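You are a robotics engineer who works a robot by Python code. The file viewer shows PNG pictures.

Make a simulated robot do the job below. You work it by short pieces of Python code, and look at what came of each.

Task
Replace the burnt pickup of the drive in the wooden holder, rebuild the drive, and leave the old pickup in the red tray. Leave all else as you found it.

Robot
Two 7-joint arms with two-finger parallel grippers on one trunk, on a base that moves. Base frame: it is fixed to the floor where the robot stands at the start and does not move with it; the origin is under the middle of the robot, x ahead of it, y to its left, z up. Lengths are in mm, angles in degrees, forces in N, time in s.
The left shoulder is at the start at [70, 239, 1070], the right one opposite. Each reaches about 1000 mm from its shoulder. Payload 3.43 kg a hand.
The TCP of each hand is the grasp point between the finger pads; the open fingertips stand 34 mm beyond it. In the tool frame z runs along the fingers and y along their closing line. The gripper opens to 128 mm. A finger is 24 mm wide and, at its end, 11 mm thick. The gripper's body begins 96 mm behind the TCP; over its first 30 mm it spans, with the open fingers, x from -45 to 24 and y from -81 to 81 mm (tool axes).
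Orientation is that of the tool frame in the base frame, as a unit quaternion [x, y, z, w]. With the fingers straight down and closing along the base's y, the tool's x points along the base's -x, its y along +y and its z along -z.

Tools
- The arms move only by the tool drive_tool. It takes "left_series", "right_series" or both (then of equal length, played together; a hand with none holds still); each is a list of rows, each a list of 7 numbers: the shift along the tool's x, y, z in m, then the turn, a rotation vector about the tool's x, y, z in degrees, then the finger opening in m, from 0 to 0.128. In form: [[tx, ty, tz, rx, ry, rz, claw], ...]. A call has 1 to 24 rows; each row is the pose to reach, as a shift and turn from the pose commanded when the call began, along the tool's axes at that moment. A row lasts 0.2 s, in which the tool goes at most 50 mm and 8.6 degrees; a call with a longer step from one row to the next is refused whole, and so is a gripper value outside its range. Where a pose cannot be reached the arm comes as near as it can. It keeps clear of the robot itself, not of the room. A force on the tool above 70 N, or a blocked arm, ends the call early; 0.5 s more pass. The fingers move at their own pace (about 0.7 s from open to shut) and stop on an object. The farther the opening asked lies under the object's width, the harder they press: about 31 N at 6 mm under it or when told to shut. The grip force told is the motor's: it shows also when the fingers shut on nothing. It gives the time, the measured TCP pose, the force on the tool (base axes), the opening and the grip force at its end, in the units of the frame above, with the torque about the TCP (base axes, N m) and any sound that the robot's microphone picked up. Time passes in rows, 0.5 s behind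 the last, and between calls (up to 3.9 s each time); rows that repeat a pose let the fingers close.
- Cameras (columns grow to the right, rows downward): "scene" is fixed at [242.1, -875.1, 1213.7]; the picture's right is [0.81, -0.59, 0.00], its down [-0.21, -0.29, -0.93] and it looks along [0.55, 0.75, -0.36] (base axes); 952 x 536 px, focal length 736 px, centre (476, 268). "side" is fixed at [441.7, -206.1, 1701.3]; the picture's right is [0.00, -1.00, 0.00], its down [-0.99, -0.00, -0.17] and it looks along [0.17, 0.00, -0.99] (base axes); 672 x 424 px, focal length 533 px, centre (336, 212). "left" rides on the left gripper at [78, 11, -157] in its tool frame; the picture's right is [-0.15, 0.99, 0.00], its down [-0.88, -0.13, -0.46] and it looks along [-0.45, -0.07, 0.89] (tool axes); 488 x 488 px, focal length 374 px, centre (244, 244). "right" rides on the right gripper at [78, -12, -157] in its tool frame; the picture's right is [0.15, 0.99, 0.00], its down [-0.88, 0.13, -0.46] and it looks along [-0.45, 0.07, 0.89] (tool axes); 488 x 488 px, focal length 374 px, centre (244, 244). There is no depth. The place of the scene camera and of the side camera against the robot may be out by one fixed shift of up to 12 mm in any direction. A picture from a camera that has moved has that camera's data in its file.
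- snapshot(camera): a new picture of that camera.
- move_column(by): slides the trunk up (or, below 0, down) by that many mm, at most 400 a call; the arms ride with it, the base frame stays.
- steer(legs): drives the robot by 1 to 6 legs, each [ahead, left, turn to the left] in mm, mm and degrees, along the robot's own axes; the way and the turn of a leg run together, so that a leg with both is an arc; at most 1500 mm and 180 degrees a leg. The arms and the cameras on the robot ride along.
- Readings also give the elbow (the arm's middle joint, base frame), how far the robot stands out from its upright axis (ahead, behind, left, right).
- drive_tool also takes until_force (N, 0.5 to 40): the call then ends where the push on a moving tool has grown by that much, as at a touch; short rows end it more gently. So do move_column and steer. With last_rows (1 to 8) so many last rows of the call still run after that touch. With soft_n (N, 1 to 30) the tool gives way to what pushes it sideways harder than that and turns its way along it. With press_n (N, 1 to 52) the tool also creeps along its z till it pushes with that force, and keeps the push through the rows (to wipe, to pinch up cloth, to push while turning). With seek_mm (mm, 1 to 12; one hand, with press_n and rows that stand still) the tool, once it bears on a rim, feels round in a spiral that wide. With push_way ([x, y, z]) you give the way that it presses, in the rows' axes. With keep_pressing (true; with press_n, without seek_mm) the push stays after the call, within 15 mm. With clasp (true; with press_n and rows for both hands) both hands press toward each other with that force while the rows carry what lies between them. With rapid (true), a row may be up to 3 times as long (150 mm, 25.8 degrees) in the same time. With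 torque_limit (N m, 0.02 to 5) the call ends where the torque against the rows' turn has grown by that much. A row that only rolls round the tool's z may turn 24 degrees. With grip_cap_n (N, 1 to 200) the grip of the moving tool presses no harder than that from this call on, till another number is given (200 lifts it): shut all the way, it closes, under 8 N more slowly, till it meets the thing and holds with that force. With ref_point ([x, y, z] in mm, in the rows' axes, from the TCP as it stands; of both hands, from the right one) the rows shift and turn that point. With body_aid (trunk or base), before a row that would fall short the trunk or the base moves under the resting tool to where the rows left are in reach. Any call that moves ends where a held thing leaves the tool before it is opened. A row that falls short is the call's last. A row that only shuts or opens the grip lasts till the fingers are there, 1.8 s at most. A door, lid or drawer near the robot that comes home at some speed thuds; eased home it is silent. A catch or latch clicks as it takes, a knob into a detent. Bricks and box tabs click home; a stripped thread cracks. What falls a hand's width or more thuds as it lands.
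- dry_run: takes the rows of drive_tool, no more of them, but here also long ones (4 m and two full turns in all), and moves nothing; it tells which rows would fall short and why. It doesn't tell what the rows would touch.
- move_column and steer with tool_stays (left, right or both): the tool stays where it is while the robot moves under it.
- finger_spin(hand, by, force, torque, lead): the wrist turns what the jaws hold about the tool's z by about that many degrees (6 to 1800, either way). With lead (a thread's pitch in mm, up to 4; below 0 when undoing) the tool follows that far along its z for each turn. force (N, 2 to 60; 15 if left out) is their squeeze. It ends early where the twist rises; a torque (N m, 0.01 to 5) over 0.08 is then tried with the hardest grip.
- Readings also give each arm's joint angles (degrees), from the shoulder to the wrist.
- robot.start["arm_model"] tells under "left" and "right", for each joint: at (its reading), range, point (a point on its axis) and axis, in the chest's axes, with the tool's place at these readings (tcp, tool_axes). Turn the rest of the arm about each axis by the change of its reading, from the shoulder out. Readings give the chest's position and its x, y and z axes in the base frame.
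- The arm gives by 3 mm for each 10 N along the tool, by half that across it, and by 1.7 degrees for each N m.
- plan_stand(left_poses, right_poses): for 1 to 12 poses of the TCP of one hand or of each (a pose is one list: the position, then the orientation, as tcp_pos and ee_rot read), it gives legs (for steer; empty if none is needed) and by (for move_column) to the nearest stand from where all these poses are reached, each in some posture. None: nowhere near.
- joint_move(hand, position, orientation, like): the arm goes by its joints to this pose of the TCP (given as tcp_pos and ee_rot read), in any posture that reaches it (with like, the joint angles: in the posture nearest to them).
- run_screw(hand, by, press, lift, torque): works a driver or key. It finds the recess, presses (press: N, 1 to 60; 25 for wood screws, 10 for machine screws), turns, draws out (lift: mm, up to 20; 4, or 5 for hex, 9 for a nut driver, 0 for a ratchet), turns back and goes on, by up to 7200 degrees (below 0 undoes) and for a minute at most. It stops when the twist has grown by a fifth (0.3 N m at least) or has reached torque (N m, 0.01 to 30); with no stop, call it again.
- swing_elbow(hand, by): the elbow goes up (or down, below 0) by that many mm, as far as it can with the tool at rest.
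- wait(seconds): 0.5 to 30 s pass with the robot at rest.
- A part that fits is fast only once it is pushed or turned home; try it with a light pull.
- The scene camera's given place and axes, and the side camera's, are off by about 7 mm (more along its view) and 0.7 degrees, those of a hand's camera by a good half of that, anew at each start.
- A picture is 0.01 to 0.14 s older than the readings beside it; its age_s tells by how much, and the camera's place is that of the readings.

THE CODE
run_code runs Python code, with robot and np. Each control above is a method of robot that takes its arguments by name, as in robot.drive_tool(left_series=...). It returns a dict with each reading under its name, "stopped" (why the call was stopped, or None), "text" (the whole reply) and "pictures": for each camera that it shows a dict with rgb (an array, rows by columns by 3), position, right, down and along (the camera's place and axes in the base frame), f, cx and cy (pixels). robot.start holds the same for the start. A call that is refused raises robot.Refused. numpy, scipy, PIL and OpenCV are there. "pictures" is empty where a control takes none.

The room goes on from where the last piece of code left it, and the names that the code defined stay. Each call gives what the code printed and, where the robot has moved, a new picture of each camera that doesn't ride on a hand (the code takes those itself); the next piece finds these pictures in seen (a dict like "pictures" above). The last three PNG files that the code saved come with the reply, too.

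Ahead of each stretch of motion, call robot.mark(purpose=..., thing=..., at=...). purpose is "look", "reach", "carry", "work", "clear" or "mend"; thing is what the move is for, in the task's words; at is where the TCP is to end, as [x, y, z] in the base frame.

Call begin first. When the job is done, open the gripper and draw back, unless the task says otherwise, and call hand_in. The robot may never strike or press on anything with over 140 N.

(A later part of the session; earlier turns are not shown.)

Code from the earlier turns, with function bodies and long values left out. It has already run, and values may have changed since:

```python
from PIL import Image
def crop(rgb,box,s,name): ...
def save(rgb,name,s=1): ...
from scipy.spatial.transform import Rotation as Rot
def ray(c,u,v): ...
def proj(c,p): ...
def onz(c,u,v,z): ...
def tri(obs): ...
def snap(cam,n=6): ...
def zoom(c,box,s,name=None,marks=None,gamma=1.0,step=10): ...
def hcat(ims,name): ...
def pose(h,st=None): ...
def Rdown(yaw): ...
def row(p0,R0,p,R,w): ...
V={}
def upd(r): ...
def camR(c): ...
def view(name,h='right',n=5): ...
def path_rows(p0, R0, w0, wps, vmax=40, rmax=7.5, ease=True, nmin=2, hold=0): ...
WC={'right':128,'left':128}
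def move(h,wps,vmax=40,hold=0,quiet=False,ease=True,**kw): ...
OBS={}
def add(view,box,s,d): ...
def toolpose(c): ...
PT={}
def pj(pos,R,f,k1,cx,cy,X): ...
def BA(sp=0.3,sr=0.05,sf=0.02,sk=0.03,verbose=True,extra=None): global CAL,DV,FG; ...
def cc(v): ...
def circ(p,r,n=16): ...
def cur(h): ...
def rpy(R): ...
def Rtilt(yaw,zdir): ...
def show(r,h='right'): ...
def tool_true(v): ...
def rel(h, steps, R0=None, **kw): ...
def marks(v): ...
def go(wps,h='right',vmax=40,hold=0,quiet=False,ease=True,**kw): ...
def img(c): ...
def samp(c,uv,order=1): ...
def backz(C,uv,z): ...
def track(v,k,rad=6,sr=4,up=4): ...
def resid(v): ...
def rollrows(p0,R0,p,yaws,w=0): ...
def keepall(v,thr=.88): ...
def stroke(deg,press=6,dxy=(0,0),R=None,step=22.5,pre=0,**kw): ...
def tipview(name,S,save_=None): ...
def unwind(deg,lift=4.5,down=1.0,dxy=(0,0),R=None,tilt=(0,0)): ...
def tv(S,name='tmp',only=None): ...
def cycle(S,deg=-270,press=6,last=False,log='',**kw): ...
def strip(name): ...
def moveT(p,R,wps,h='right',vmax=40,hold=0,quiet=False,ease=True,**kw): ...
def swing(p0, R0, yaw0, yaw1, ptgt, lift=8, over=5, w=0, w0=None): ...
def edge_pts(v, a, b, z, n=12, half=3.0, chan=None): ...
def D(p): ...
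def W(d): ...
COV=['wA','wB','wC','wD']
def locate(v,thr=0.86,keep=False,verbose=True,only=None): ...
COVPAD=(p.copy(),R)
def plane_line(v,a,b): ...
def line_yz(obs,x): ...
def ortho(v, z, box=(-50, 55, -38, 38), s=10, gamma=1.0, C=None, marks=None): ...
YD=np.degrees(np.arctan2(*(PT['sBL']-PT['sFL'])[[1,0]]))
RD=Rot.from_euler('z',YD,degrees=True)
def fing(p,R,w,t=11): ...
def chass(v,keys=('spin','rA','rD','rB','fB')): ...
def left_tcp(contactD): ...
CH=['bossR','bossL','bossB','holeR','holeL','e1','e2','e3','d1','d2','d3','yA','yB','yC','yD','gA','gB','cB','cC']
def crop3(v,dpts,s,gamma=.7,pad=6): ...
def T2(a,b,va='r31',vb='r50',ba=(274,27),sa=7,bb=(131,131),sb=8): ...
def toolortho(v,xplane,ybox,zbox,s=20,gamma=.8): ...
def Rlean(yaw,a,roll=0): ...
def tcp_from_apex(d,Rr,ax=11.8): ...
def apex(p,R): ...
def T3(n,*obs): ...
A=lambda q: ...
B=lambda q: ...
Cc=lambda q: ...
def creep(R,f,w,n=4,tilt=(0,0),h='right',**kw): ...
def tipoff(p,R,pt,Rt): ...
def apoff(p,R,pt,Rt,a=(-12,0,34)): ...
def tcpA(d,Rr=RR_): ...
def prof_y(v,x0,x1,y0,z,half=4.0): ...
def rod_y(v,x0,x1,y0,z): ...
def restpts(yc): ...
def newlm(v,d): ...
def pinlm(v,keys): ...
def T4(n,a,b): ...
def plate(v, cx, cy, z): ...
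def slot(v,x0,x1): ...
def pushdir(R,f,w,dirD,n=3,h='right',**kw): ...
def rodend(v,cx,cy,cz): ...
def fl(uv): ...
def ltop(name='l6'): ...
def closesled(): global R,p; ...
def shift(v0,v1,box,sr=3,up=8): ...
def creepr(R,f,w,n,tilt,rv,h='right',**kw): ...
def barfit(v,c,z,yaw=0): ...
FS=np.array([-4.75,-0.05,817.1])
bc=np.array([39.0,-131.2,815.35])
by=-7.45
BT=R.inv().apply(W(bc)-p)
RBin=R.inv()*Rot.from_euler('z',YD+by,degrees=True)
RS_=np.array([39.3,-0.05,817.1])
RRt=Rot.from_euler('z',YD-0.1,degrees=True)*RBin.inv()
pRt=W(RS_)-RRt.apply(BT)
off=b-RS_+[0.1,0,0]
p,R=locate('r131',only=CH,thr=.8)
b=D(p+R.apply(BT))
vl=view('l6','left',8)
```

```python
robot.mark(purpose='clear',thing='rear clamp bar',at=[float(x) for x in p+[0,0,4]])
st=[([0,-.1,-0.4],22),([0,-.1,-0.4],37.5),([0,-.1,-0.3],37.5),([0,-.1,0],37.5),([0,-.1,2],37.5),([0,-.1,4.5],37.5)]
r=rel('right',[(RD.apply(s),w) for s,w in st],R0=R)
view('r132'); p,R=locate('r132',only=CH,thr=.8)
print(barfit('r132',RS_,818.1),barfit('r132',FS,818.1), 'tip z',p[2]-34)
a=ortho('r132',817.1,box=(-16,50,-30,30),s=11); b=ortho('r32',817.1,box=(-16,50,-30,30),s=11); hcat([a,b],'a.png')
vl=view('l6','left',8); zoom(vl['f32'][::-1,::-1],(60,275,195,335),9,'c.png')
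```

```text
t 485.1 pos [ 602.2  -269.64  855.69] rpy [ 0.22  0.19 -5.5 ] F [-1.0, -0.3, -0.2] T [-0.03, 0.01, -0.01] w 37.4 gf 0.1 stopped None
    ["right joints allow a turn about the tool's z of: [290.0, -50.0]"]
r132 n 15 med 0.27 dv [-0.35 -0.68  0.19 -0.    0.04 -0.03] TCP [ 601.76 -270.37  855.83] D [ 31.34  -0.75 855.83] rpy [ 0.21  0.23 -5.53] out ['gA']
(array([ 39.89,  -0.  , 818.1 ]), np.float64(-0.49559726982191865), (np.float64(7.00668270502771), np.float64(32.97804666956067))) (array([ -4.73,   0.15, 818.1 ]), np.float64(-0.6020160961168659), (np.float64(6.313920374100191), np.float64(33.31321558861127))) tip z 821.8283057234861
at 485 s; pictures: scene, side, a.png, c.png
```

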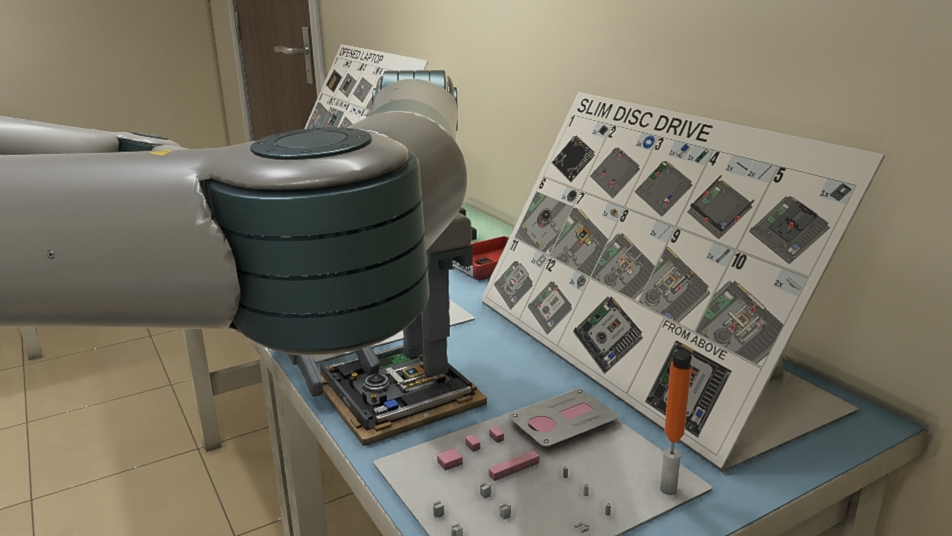

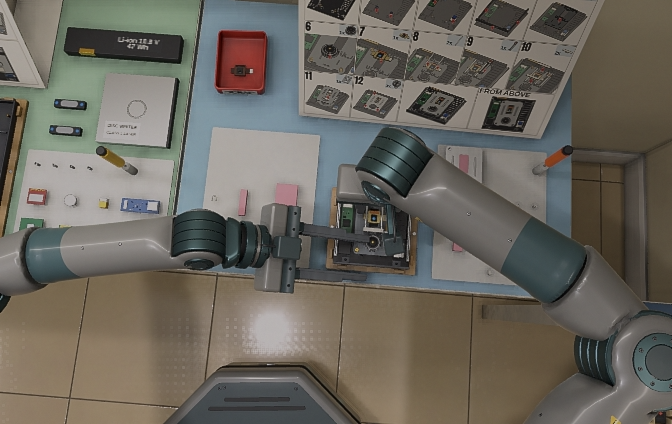

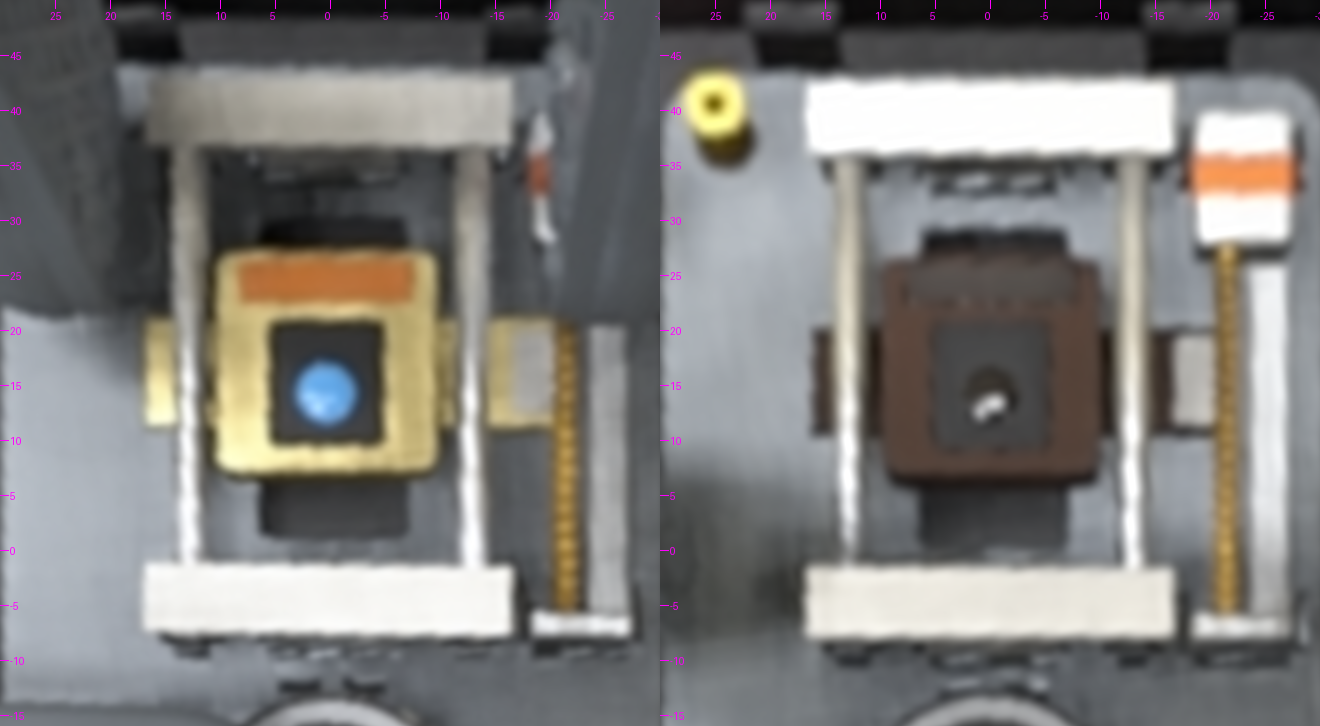

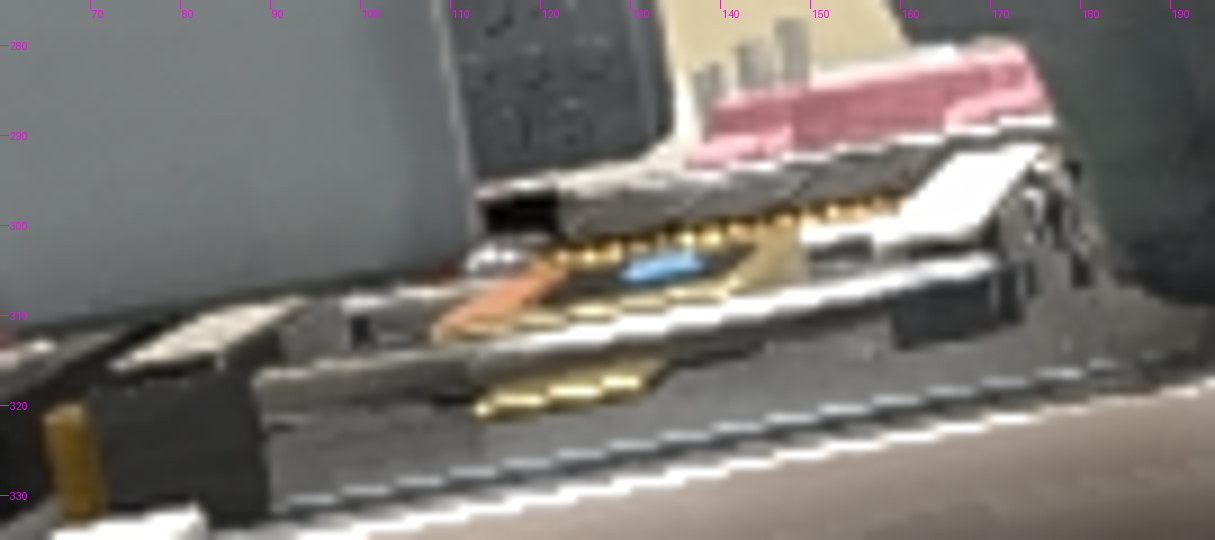

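```python
robot.mark(purpose='work',thing='rear clamp bar',at=[float(x) for x in W([31.3,0,851.1])])
r=rel('right',[(RD.apply([0,.4,0]),15),(RD.apply([0,.7,-.5]),4),(RD.apply([0,.7,-1.2]),4)],R0=R)
r=creep(R,7,4,n=6)
view('r133'); p,R=locate('r133',only=CH,thr=.8); print('tip z',p[2]-34)
zoom(V['r133'],(170,120,320,270),6,'a.png')
vl=view('l6','left',8); zoom(vl['f32'][::-1,::-1],(60,275,195,335),9,'c.png')
```

```text
t 487.2 pos [ 603.02 -269.29  855.09] rpy [ 0.19 -0.11 -5.57] F [0.5, -0.1, 0.0] T [0.02, -0.02, 0.02] w 4.4 gf 0.0 stopped None
    ["right joints allow a turn about the tool's z of: [290.0, -50.0]"]
t 488.5 pos [ 602.08 -267.96  851.81] rpy [ 0.06 -0.29 -5.54] F [-0.5, -1.4, 6.7] T [-0.09, -0.07, -0.01] w 4.4 gf 0.0 stopped None
    ["right joints allow a turn about the tool's z of: [290.0, -50.0]", 'heard: snap']
r133 n 14 med 0.25 dv [-0.1  -1.2  -0.13 -0.02  0.03 -0.03] TCP [ 601.9  -269.26  851.63] D [ 31.39   0.37 851.63] rpy [ 0.04 -0.26 -5.57] out []
tip z 817.6348072703515
at 489 s; pictures: scene, side, a.png, c.png
```

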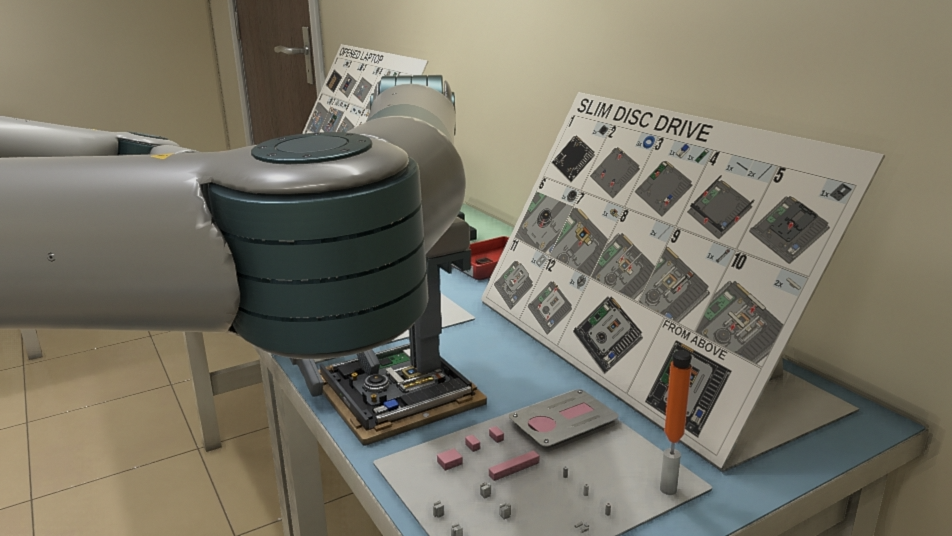

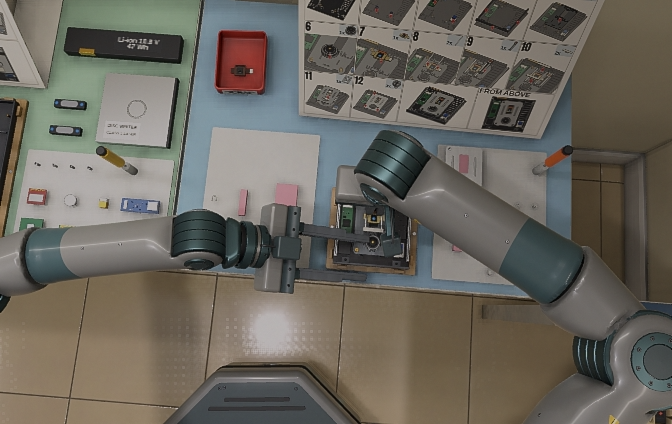

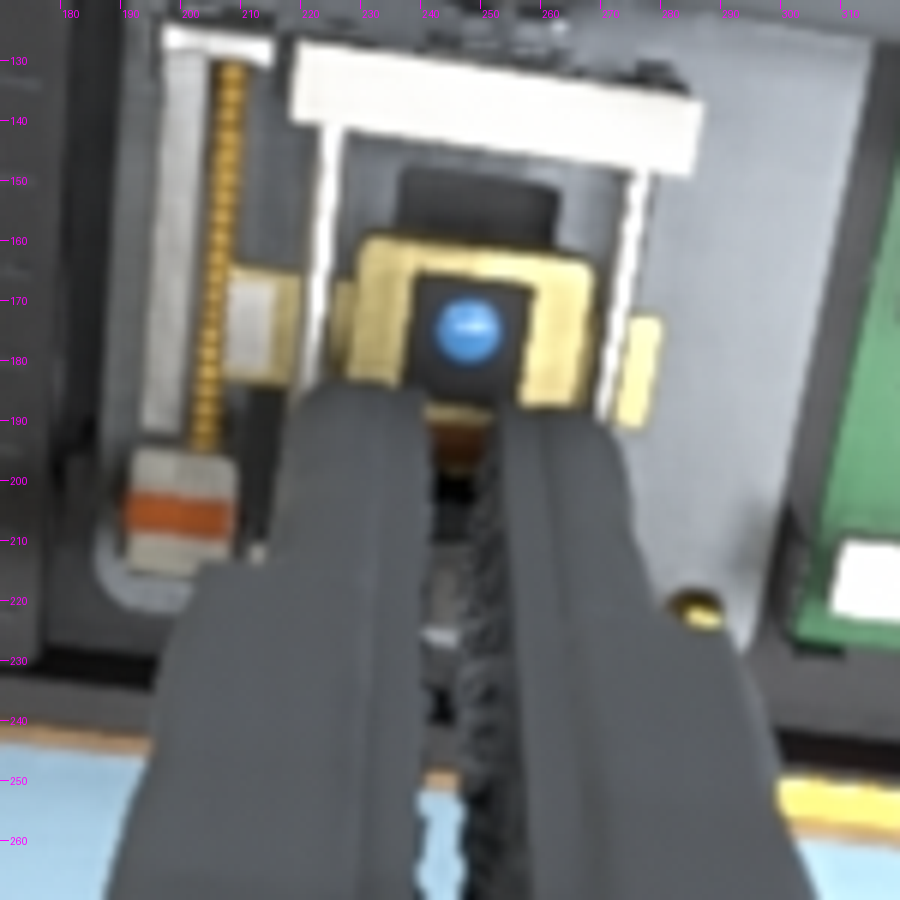

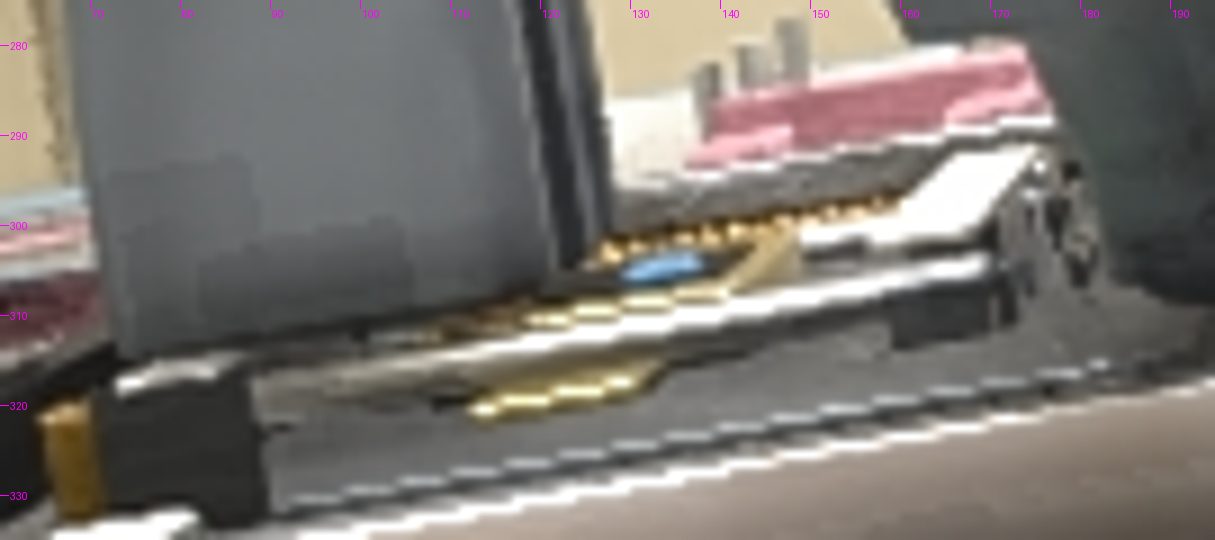

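```python
RP=Rlean(YD,1.0)
PF=W([3.4,0,851.3])
robot.mark(purpose='work',thing='front clamp bar',at=[float(x) for x in PF])
p0=p+[0,0,-2.0]
r=moveT(p0,R,[(p+[0,0,5],R,4,4),(PF+[0,0,7],RP,4,12),(PF+[0,0,4],RP,4,3)],hold=0)
view('r134'); p,R=locate('r134',only=CH,thr=.8); print('tip z',p[2]-34)
off=RD.inv().apply(p-PF); print(off)
vl=view('l7','left',8)
if abs(off[0])<2 and abs(off[1])<2:
    r=creep(R,7,4,n=6,tilt=(-off[0]/4,-off[1]/4))
    view('r135'); p,R=locate('r135',only=CH,thr=.8); print('tip z',p[2]-34)
    zoom(V['r135'],(170,120,320,290),6,'a.png')
    vl=view('l6','left',8)
    a=zoom(vl['f32'][::-1,::-1],(60,280,195,335),10); b=zoom(V['l4']['f32'][::-1,::-1],(60,279,195,334),10)
    o=Image.new('RGB',(a.width,a.height*2)); o.paste(a,(0,0)); o.paste(b,(0,a.height)); o.save('c.png')
```

```text
t 490.4 pos [ 573.36 -267.59  854.27] rpy [ 0.36 -0.65 -4.65] F [0.0, -0.5, -0.1] T [0.0, 0.01, -0.03] w 4.4 gf 0.0 stopped None
    ["right joints allow a turn about the tool's z of: [280.0, -50.0]"]
r134 n 12 med 0.23 dv [ 0.43  0.18  0.78  0.02 -0.02  0.02] TCP [ 573.83 -267.32  855.08] D [  3.26  -0.06 855.08] rpy [ 0.38 -0.67 -4.62] out []
tip z 821.0780636366087
[-0.14 -0.06  3.78]
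t 491.7 pos [ 575.67 -268.73  851.39] rpy [ 0.35 -0.66 -4.52] F [-0.8, 0.0, 6.2] T [-0.01, 0.11, -0.01] w 4.8 gf 0.2 stopped None
    ["right joints allow a turn about the tool's z of: [280.0, -50.0]", 'heard: snap']
r135 n 12 med 0.22 dv [-1.54  0.96  0.43  0.04  0.03 -0.06] TCP [ 574.05 -267.76  851.78] D [  3.52  -0.48 851.78] rpy [ 0.39 -0.63 -4.58] out []
tip z 817.7766827105096
at 492 s; pictures: scene, side, a.png, c.png
```

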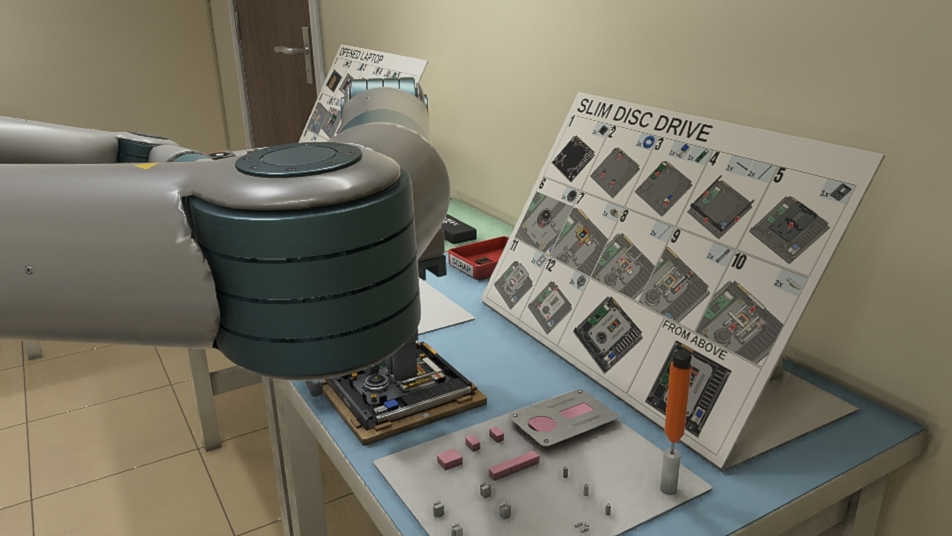

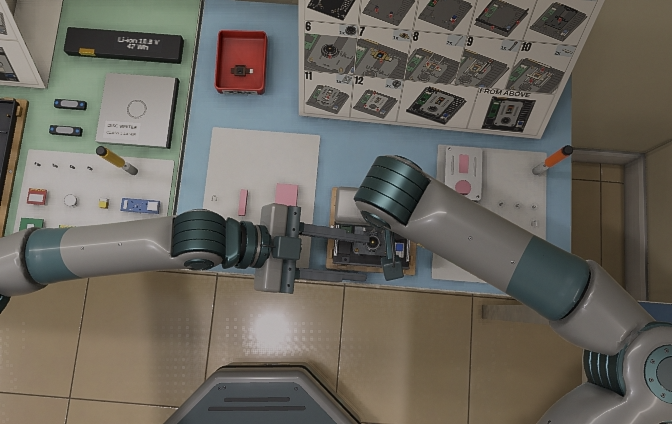

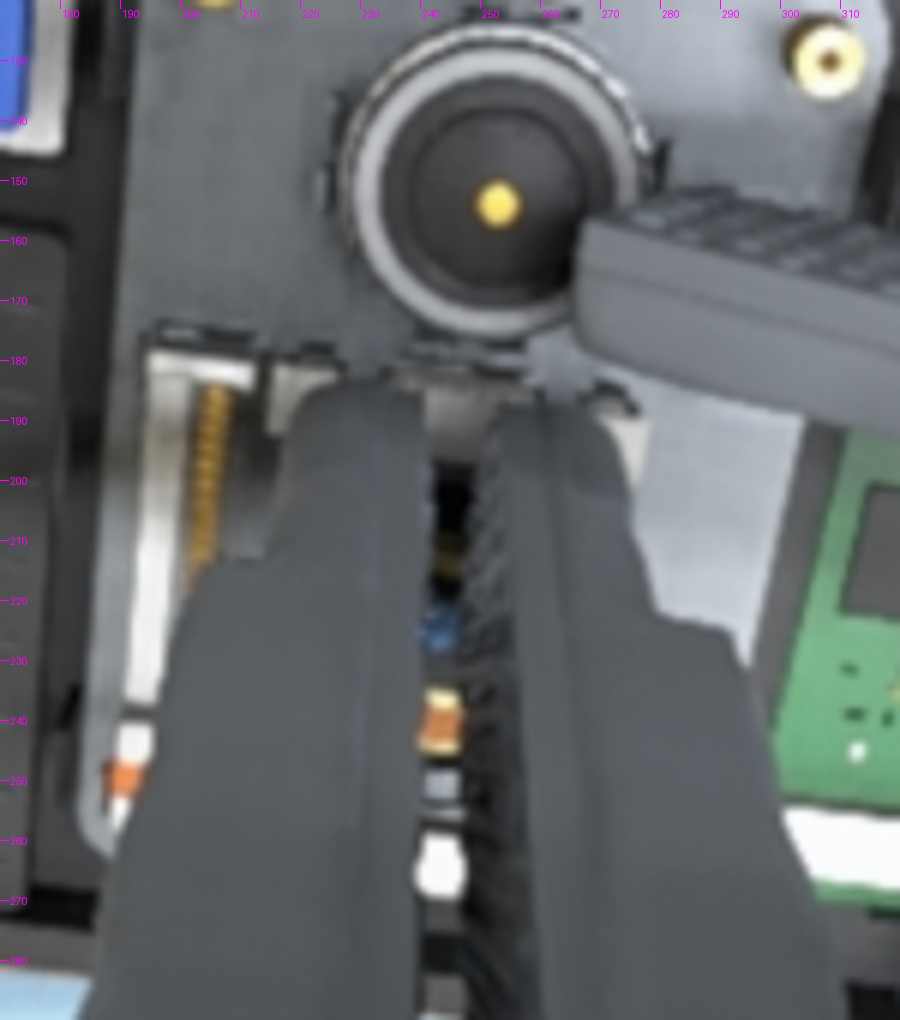

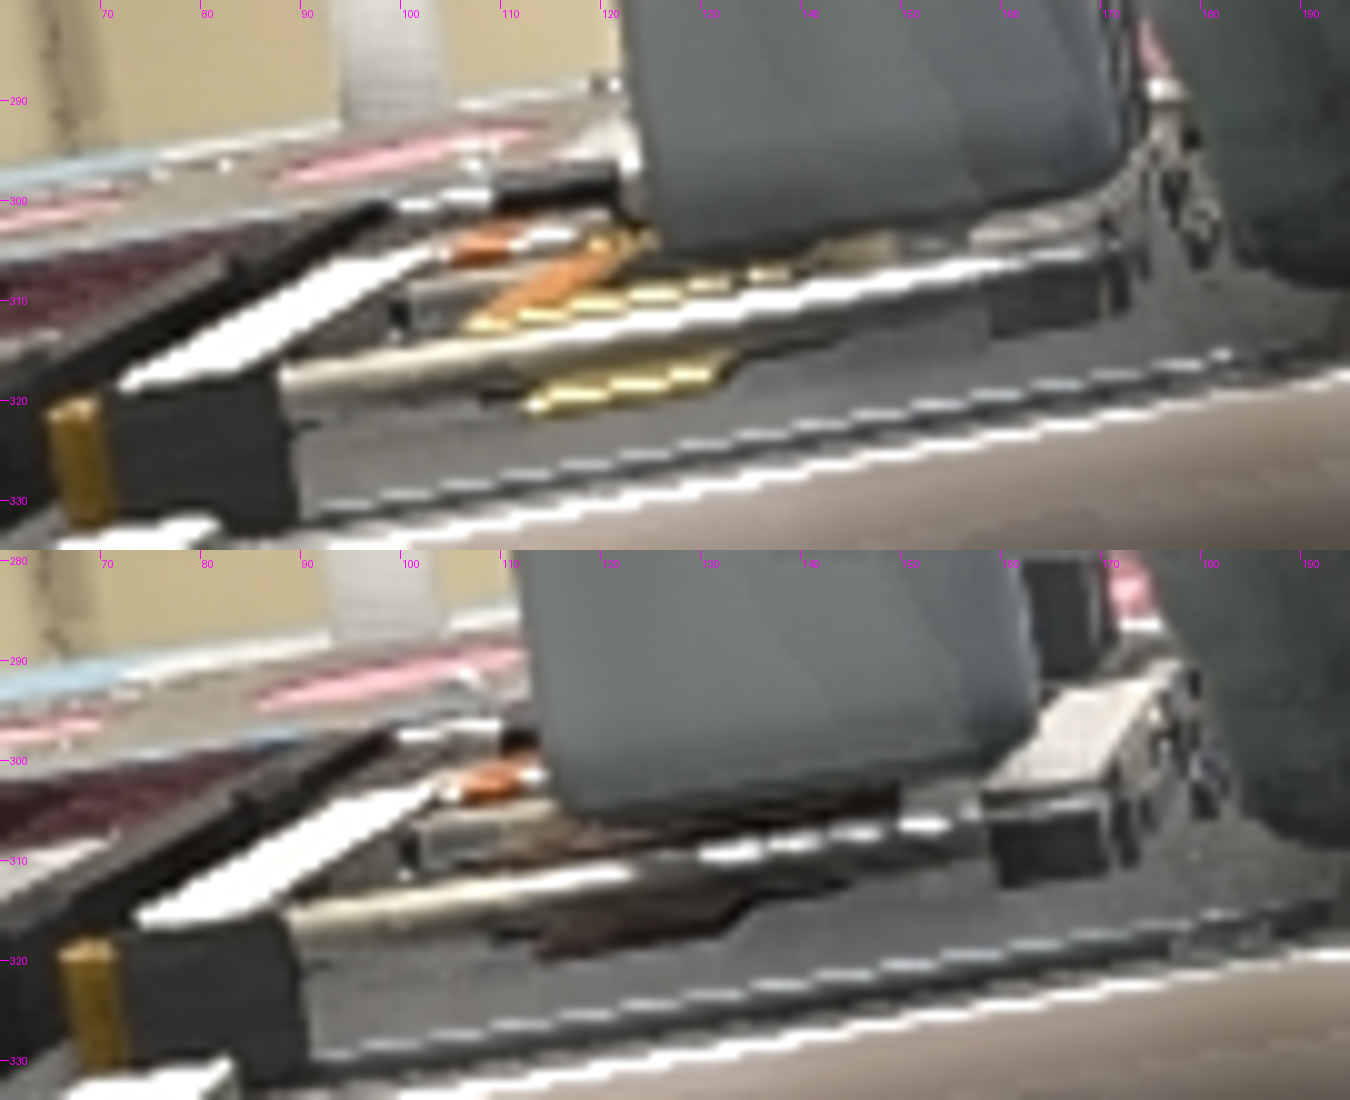

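```python
p135,R135=p,R
for v in ['r28','cov_seat','r29','r30','cov_pad','r31']:
    pp,Rr=tool_true(v); print(v,np.round(D(pp),2),rpy(Rr),V[v]['w'],v in DV)
print(COVPAD, [(k,np.round(D(PT[k]),2),list(OBS[k])) for k in COV+['sFR','sFL','sBL','bossR','bossL','bossB']])
ims=[zoom(V[v],(60,20,440,340),2.4,step=20) for v in ['cov_seat','cov_pad']]
hcat(ims,'a.png')
ims=[zoom(V[v],(60,20,440,340),2.4,step=20) for v in ['r29','r31']]
hcat(ims,'b.png')
sc=snap('scene',12); zoom(sc,(500,380,630,455),9,'c.png')
```

```text
r28 [  1.43   1.23 849.63] [ 0.34 -0.04 -4.98] 71.0 False
cov_seat [  1.04   1.19 848.26] [ 0.13  0.05 -5.11] 61.4 False
r29 [ -0.67   0.99 852.74] [ 0.1   0.06 -5.16] 61.4 False
r30 [ 107.34 -146.2   848.64] [ 0.02 -0.03 -4.52] 61.4 False
cov_pad [ 106.24 -145.57  843.38] [ 0.14 -0.11 -4.58] 61.4 False
r31 [ 65.62 -77.21 869.81] [-0.07 -0.23 -4.59] 72.1 True
(array([ 664.53, -421.65,  841.53]), Rotation.from_matrix(array([[-1.  ,  0.08,  0.  ],
                            [ 0.08,  1.  ,  0.  ],
                            [-0.  ,  0.  , -1.  ]]))) [('wA', array([  0.08,  -7.61, 818.57]), ['r5', 'scene', 'r1', 'r6', 'r7', 'r27', 'r22', 'r18', 'r15']), ('wB', array([  0.1 ,   7.69, 818.39]), ['r5', 'scene', 'r6', 'r7', 'r9', 'r27', 'r22', 'r18', 'r15']), ('wC', array([ 31.7 ,   7.71, 818.21]), ['r5', 'scene', 'r6', 'r7', 'r9', 'r27', 'r22', 'r18']), ('wD', array([ 31.67,  -7.68, 818.57]), ['r5', 'scene', 'r6', 'r7', 'r9', 'r27', 'r22', 'r18']), ('sFR', array([-40.01, -24.98, 819.3 ]), ['r1', 'r0', 'side', 'scene', 'r5', 'r6', 'r8']), ('sFL', array([-39.95,  24.98, 819.3 ]), ['r5', 'side', 'r6', 'scene', 'r7', 'r8']), ('sBL', array([ 40.01,  24.98, 819.3 ]), ['side', 'scene', 'r5', 'r6', 'r7', 'r9']), ('bossR', array([-39.96, -25.11, 817.43]), ['r32']), ('bossL',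 array([-39.93,  24.98, 817.43]), ['r32']), ('bossB', array([ 40.21,  24.92, 817.43]), ['r32', 'r31'])]
at 492 s; pictures: a.png, b.png, c.png
```

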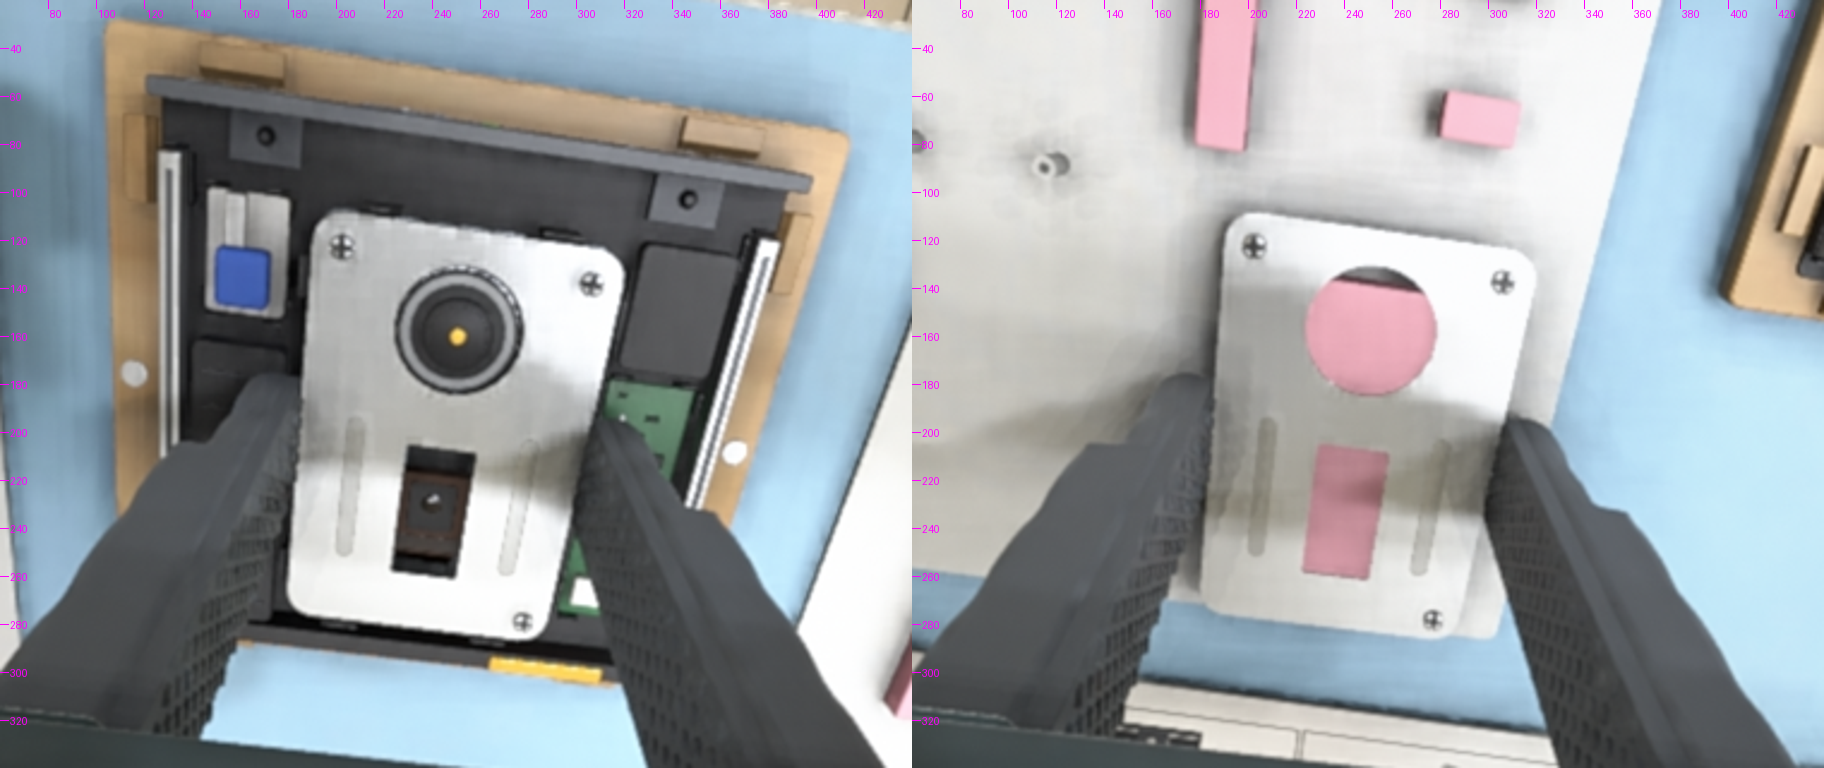

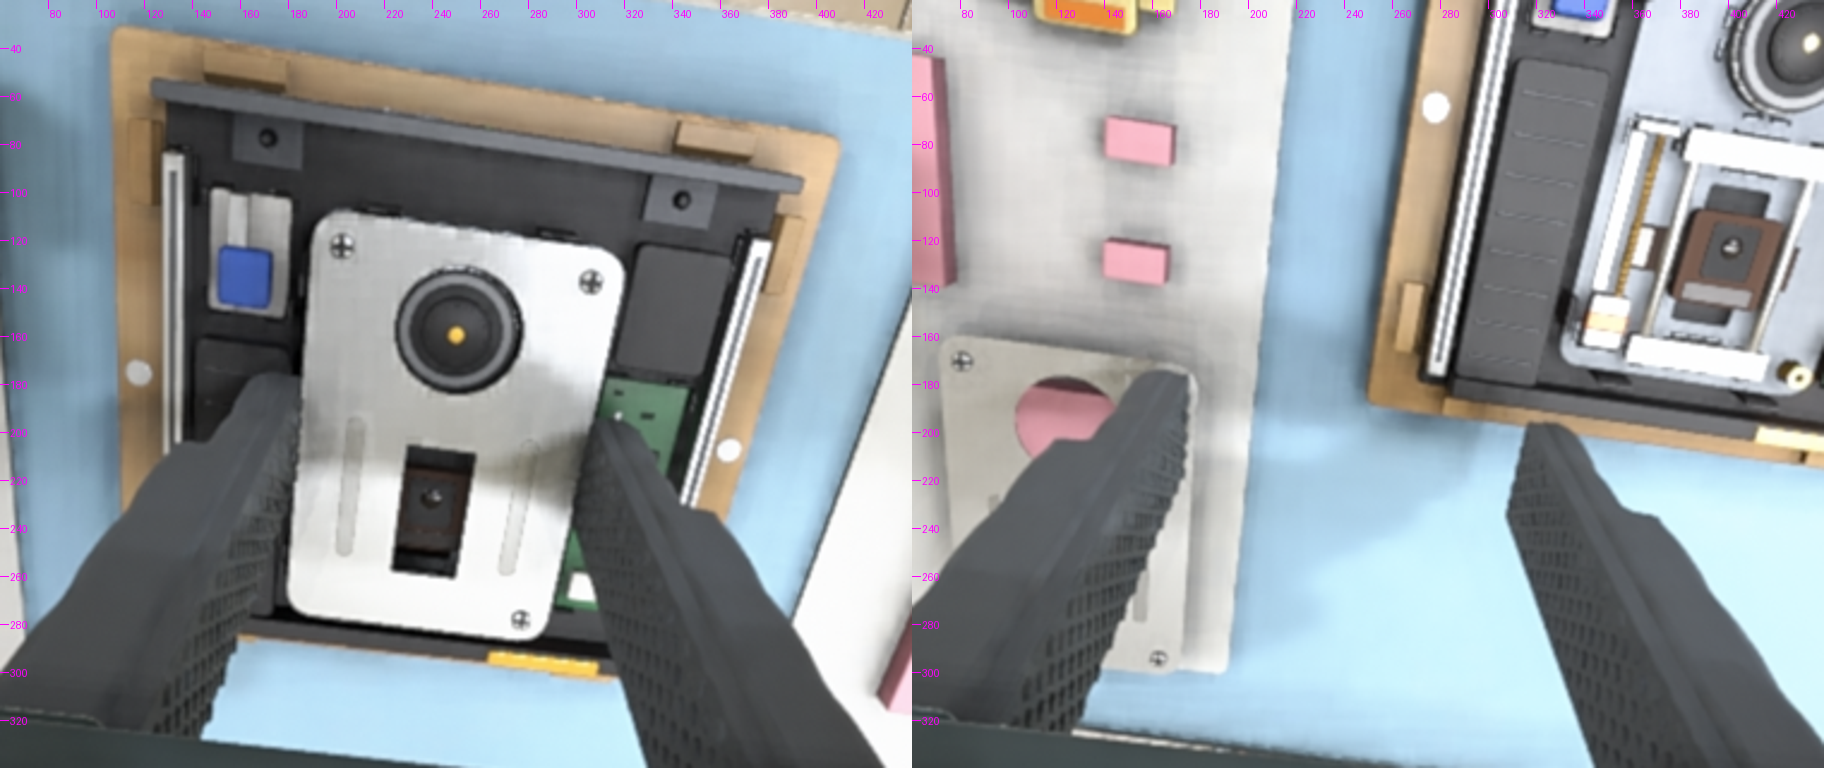

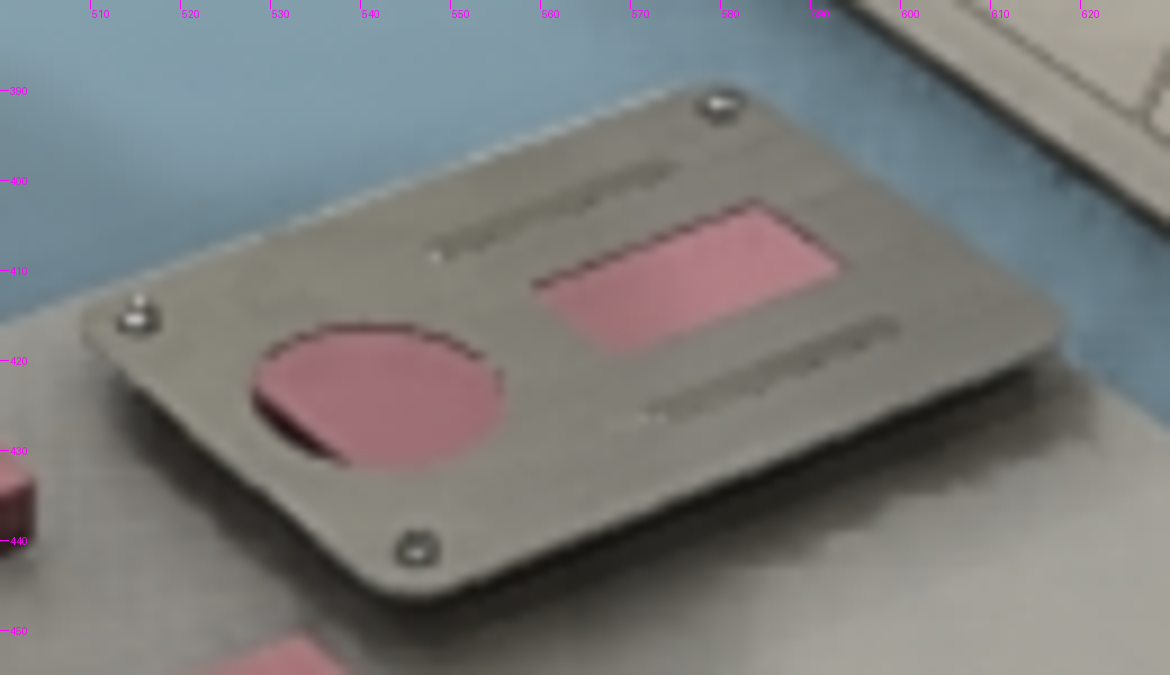

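```python
p,R=p135,R135
GC=COVPAD[0]+[0,0,0.7]; RC=COVPAD[1]
robot.mark(purpose='reach',thing='drive cover',at=[float(x) for x in GC])
rowsR=path_rows(p+[0,0,-1.9],R,4,[(p+[0,0,9],R,6,5),(p+RD.apply([8,-12,27]),RC,22,14),(GC+RD.apply([-10,14,34]),RC,71,30),(GC+[0,0,18],RC,71,14),(GC,RC,71,6)],hold=1)
pl,Rl=cur('left')
rowsL=path_rows(pl+[0,0,-4],Rl,50,[(pl+RD.apply([0,0.5,3]),Rl,50,3),(pl+RD.apply([0,3,16]),Rl,50,6),(pl+RD.apply([0,22,25]),Rl,50,12),(pl+RD.apply([0,78,22]),Rl,50,18)])
print(len(rowsR),len(rowsL))
rowsL=rowsL+[rowsL[-1]]*(len(rowsR)-len(rowsL))
r=upd(robot.drive_tool(right_series=rowsR,left_series=rowsL)); WC['right']=71; show(r,'right'); show(r,'left')
view('r136')
zoom(V['r136'],(60,20,440,340),3,'a.png',step=20)
vl=view('l8','left',8); zoom(vl['f32'][::-1,::-1],(60,200,260,330),6,'c.png')
sd=snap('side',8); zoom(sd,(325,180,425,280),9,'b.png')
```

```text
16 11
t 495.8 pos [ 666.04 -422.96  842.8 ] rpy [-0.37 -0.13 -4.49] F [-0.4, -0.2, 1.0] T [0.01, 0.01, 0.0] w 71.4 gf 0.0 stopped None
    ["left joints allow a turn about the tool's z of: [140.0, -250.0]", "right joints allow a turn about the tool's z of: [310.0, -20.0]"]
t 495.8 pos [ 526.92 -147.05  855.82] rpy [  0.28 -59.72 -95.18] F [0.4, -0.4, -0.1] T [0.01, 0.01, 0.04] w 50.0 gf 0.0 stopped None
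    ["left joints allow a turn about the tool's z of: [140.0, -250.0]", "right joints allow a turn about the tool's z of: [310.0, -20.0]"]
at 496 s; pictures: scene, side, a.png, c.png, b.png
```

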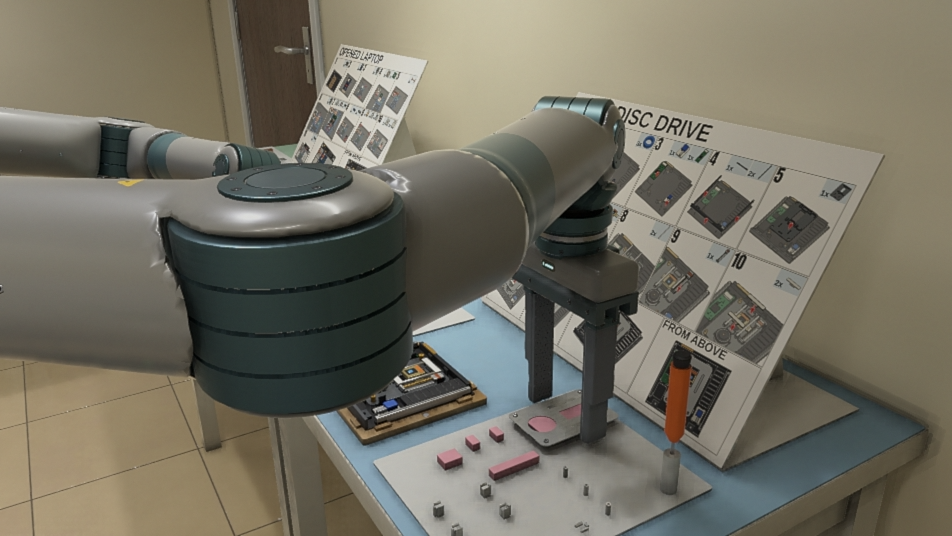

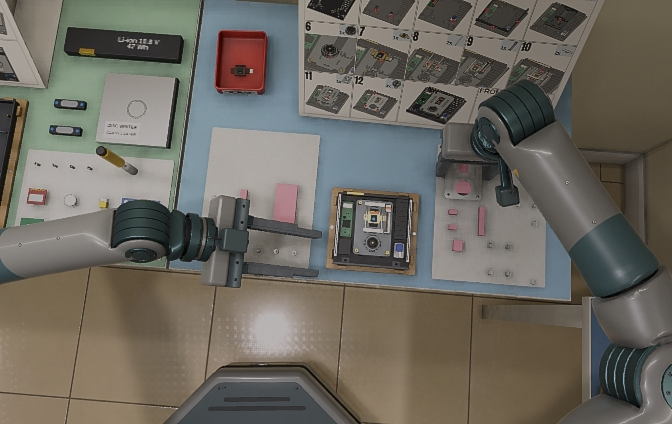

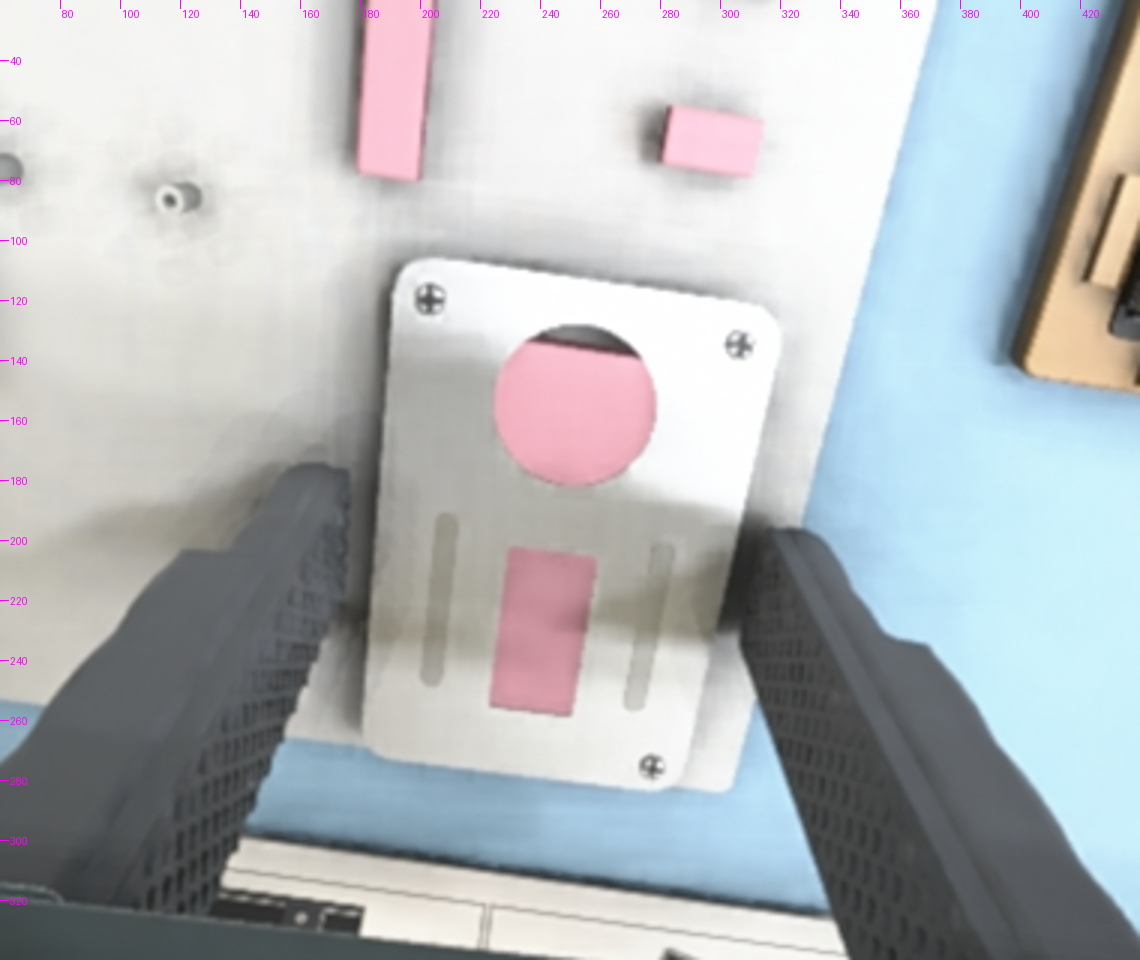

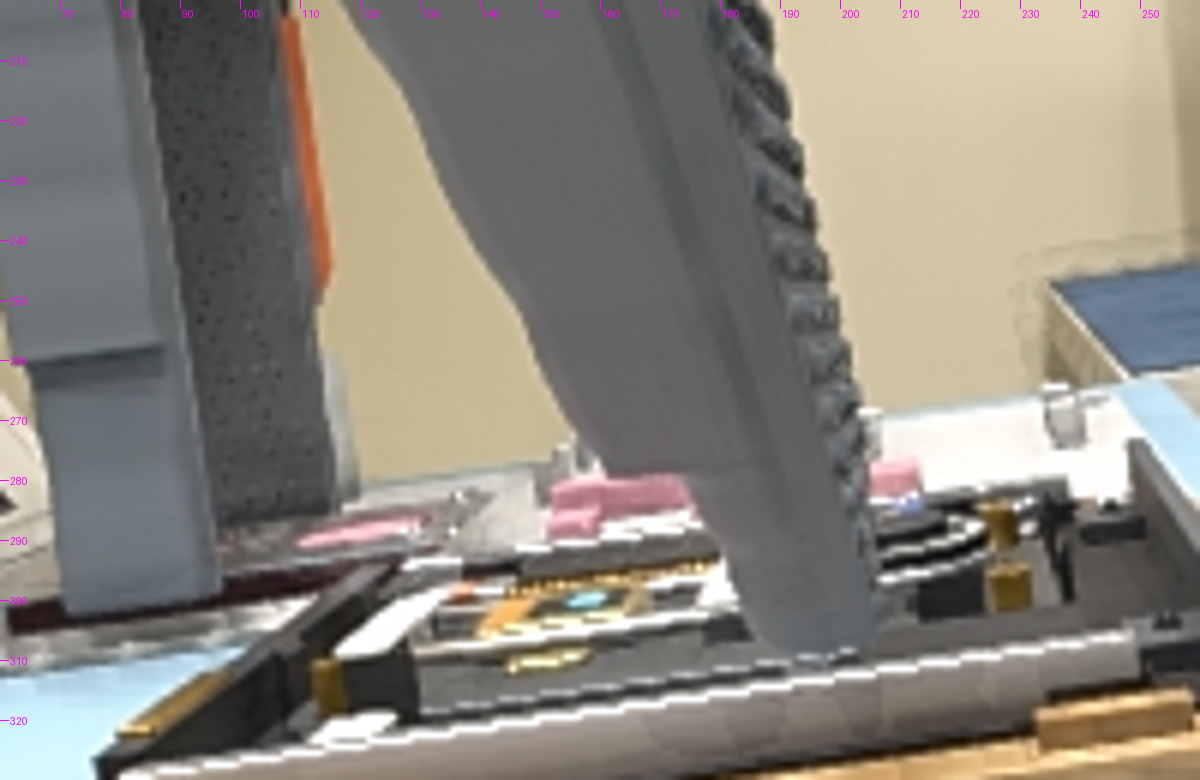

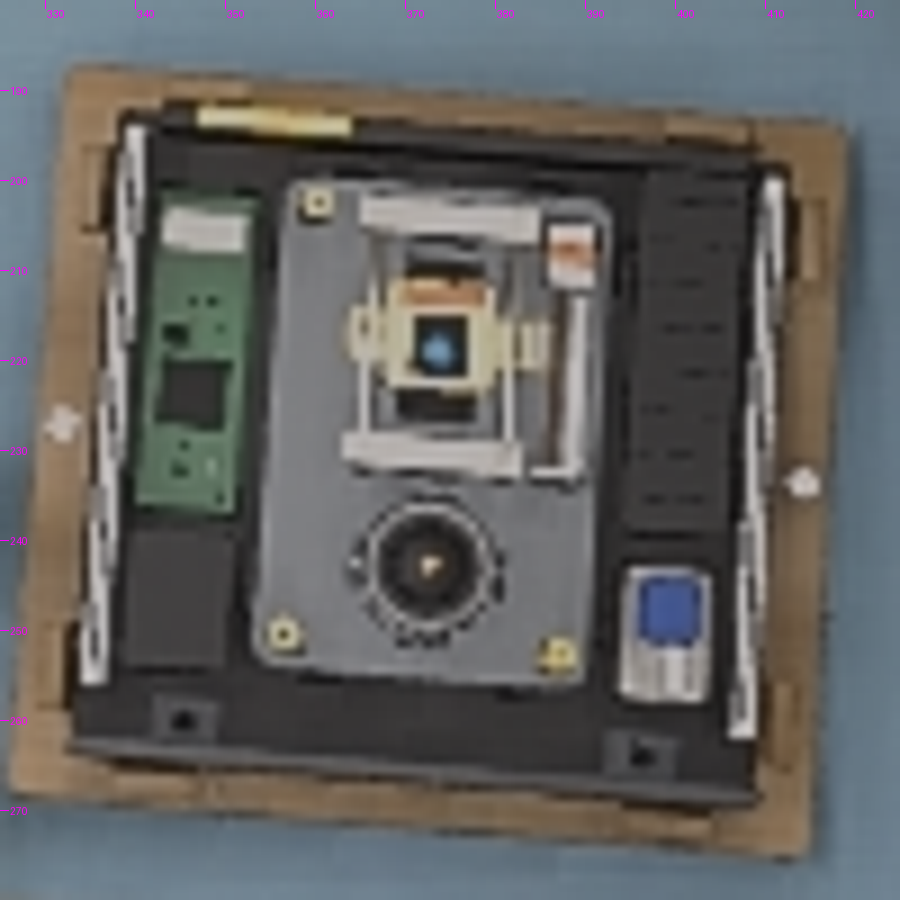

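```python
pc0,Rc0=tool_true('cov_pad'); zc=pc0[2]-30.8
CVL=newlm('cov_pad',{'k1':(202,122,zc+.8),'k2':(306,137,zc+.8),'k3':(276.5,278,zc+.8),'k4':(229,205,zc),'k5':(258,208.5,zc),'k6':(222.5,257.5,zc),'k7':(250,261,zc),'k8':(194,112,zc),'k9':(316,128,zc),'k10':(207,195,zc),'k11':(281,204,zc),'k12':(203,249,zc),'k13':(271,258,zc)})
CVM=newlm('cov_pad',{'km1':(116,88,zc-2),'km2':(180,80,zc-1),'km3':(198,82,zc-1),'km4':(282,59,zc-1),'km5':(310,80,zc-1),'km6':(400,143,zc-3),'km7':(303,284,zc-8)})
p,R=locate('r136',only=CVL,thr=.75); print('cover only',tipoff(p,R,pc0,Rc0),rpy(R),rpy(Rc0))
p,R=locate('r136',only=CVL+CVM,thr=.75); print('all',tipoff(p,R,pc0,Rc0),rpy(R),rpy(Rc0))
ps,Rs=locate('cov_seat',only=CH,thr=.8)
```

```text
r136 n 12 med 0.21 dv [-0.77  2.02  1.95  0.02 -0.    0.03] TCP [ 665.28 -420.85  844.76] D [ 107.29 -145.36  844.76] rpy [-0.36 -0.13 -4.46] out []
cover only [ 1.07 -0.09  1.38] [-0.36 -0.13 -4.46] [ 0.14 -0.11 -4.58]
r136 n 19 med 0.18 dv [-0.77  2.02  1.86  0.01 -0.01  0.02] TCP [ 665.3  -420.88  844.67] D [ 107.32 -145.38  844.67] rpy [-0.36 -0.14 -4.47] out []
all [ 1.1  -0.11  1.3 ] [-0.36 -0.14 -4.47] [ 0.14 -0.11 -4.58]
cov_seat n 11 med 0.26 dv [-0.01 -1.06  1.08 -0.01 -0.    0.07] TCP [ 571.71 -266.89  849.33] D [  1.11   0.19 849.33] rpy [ 0.12  0.05 -5.04] out []
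at 496 s; pictures: none, as the robot has not moved
```

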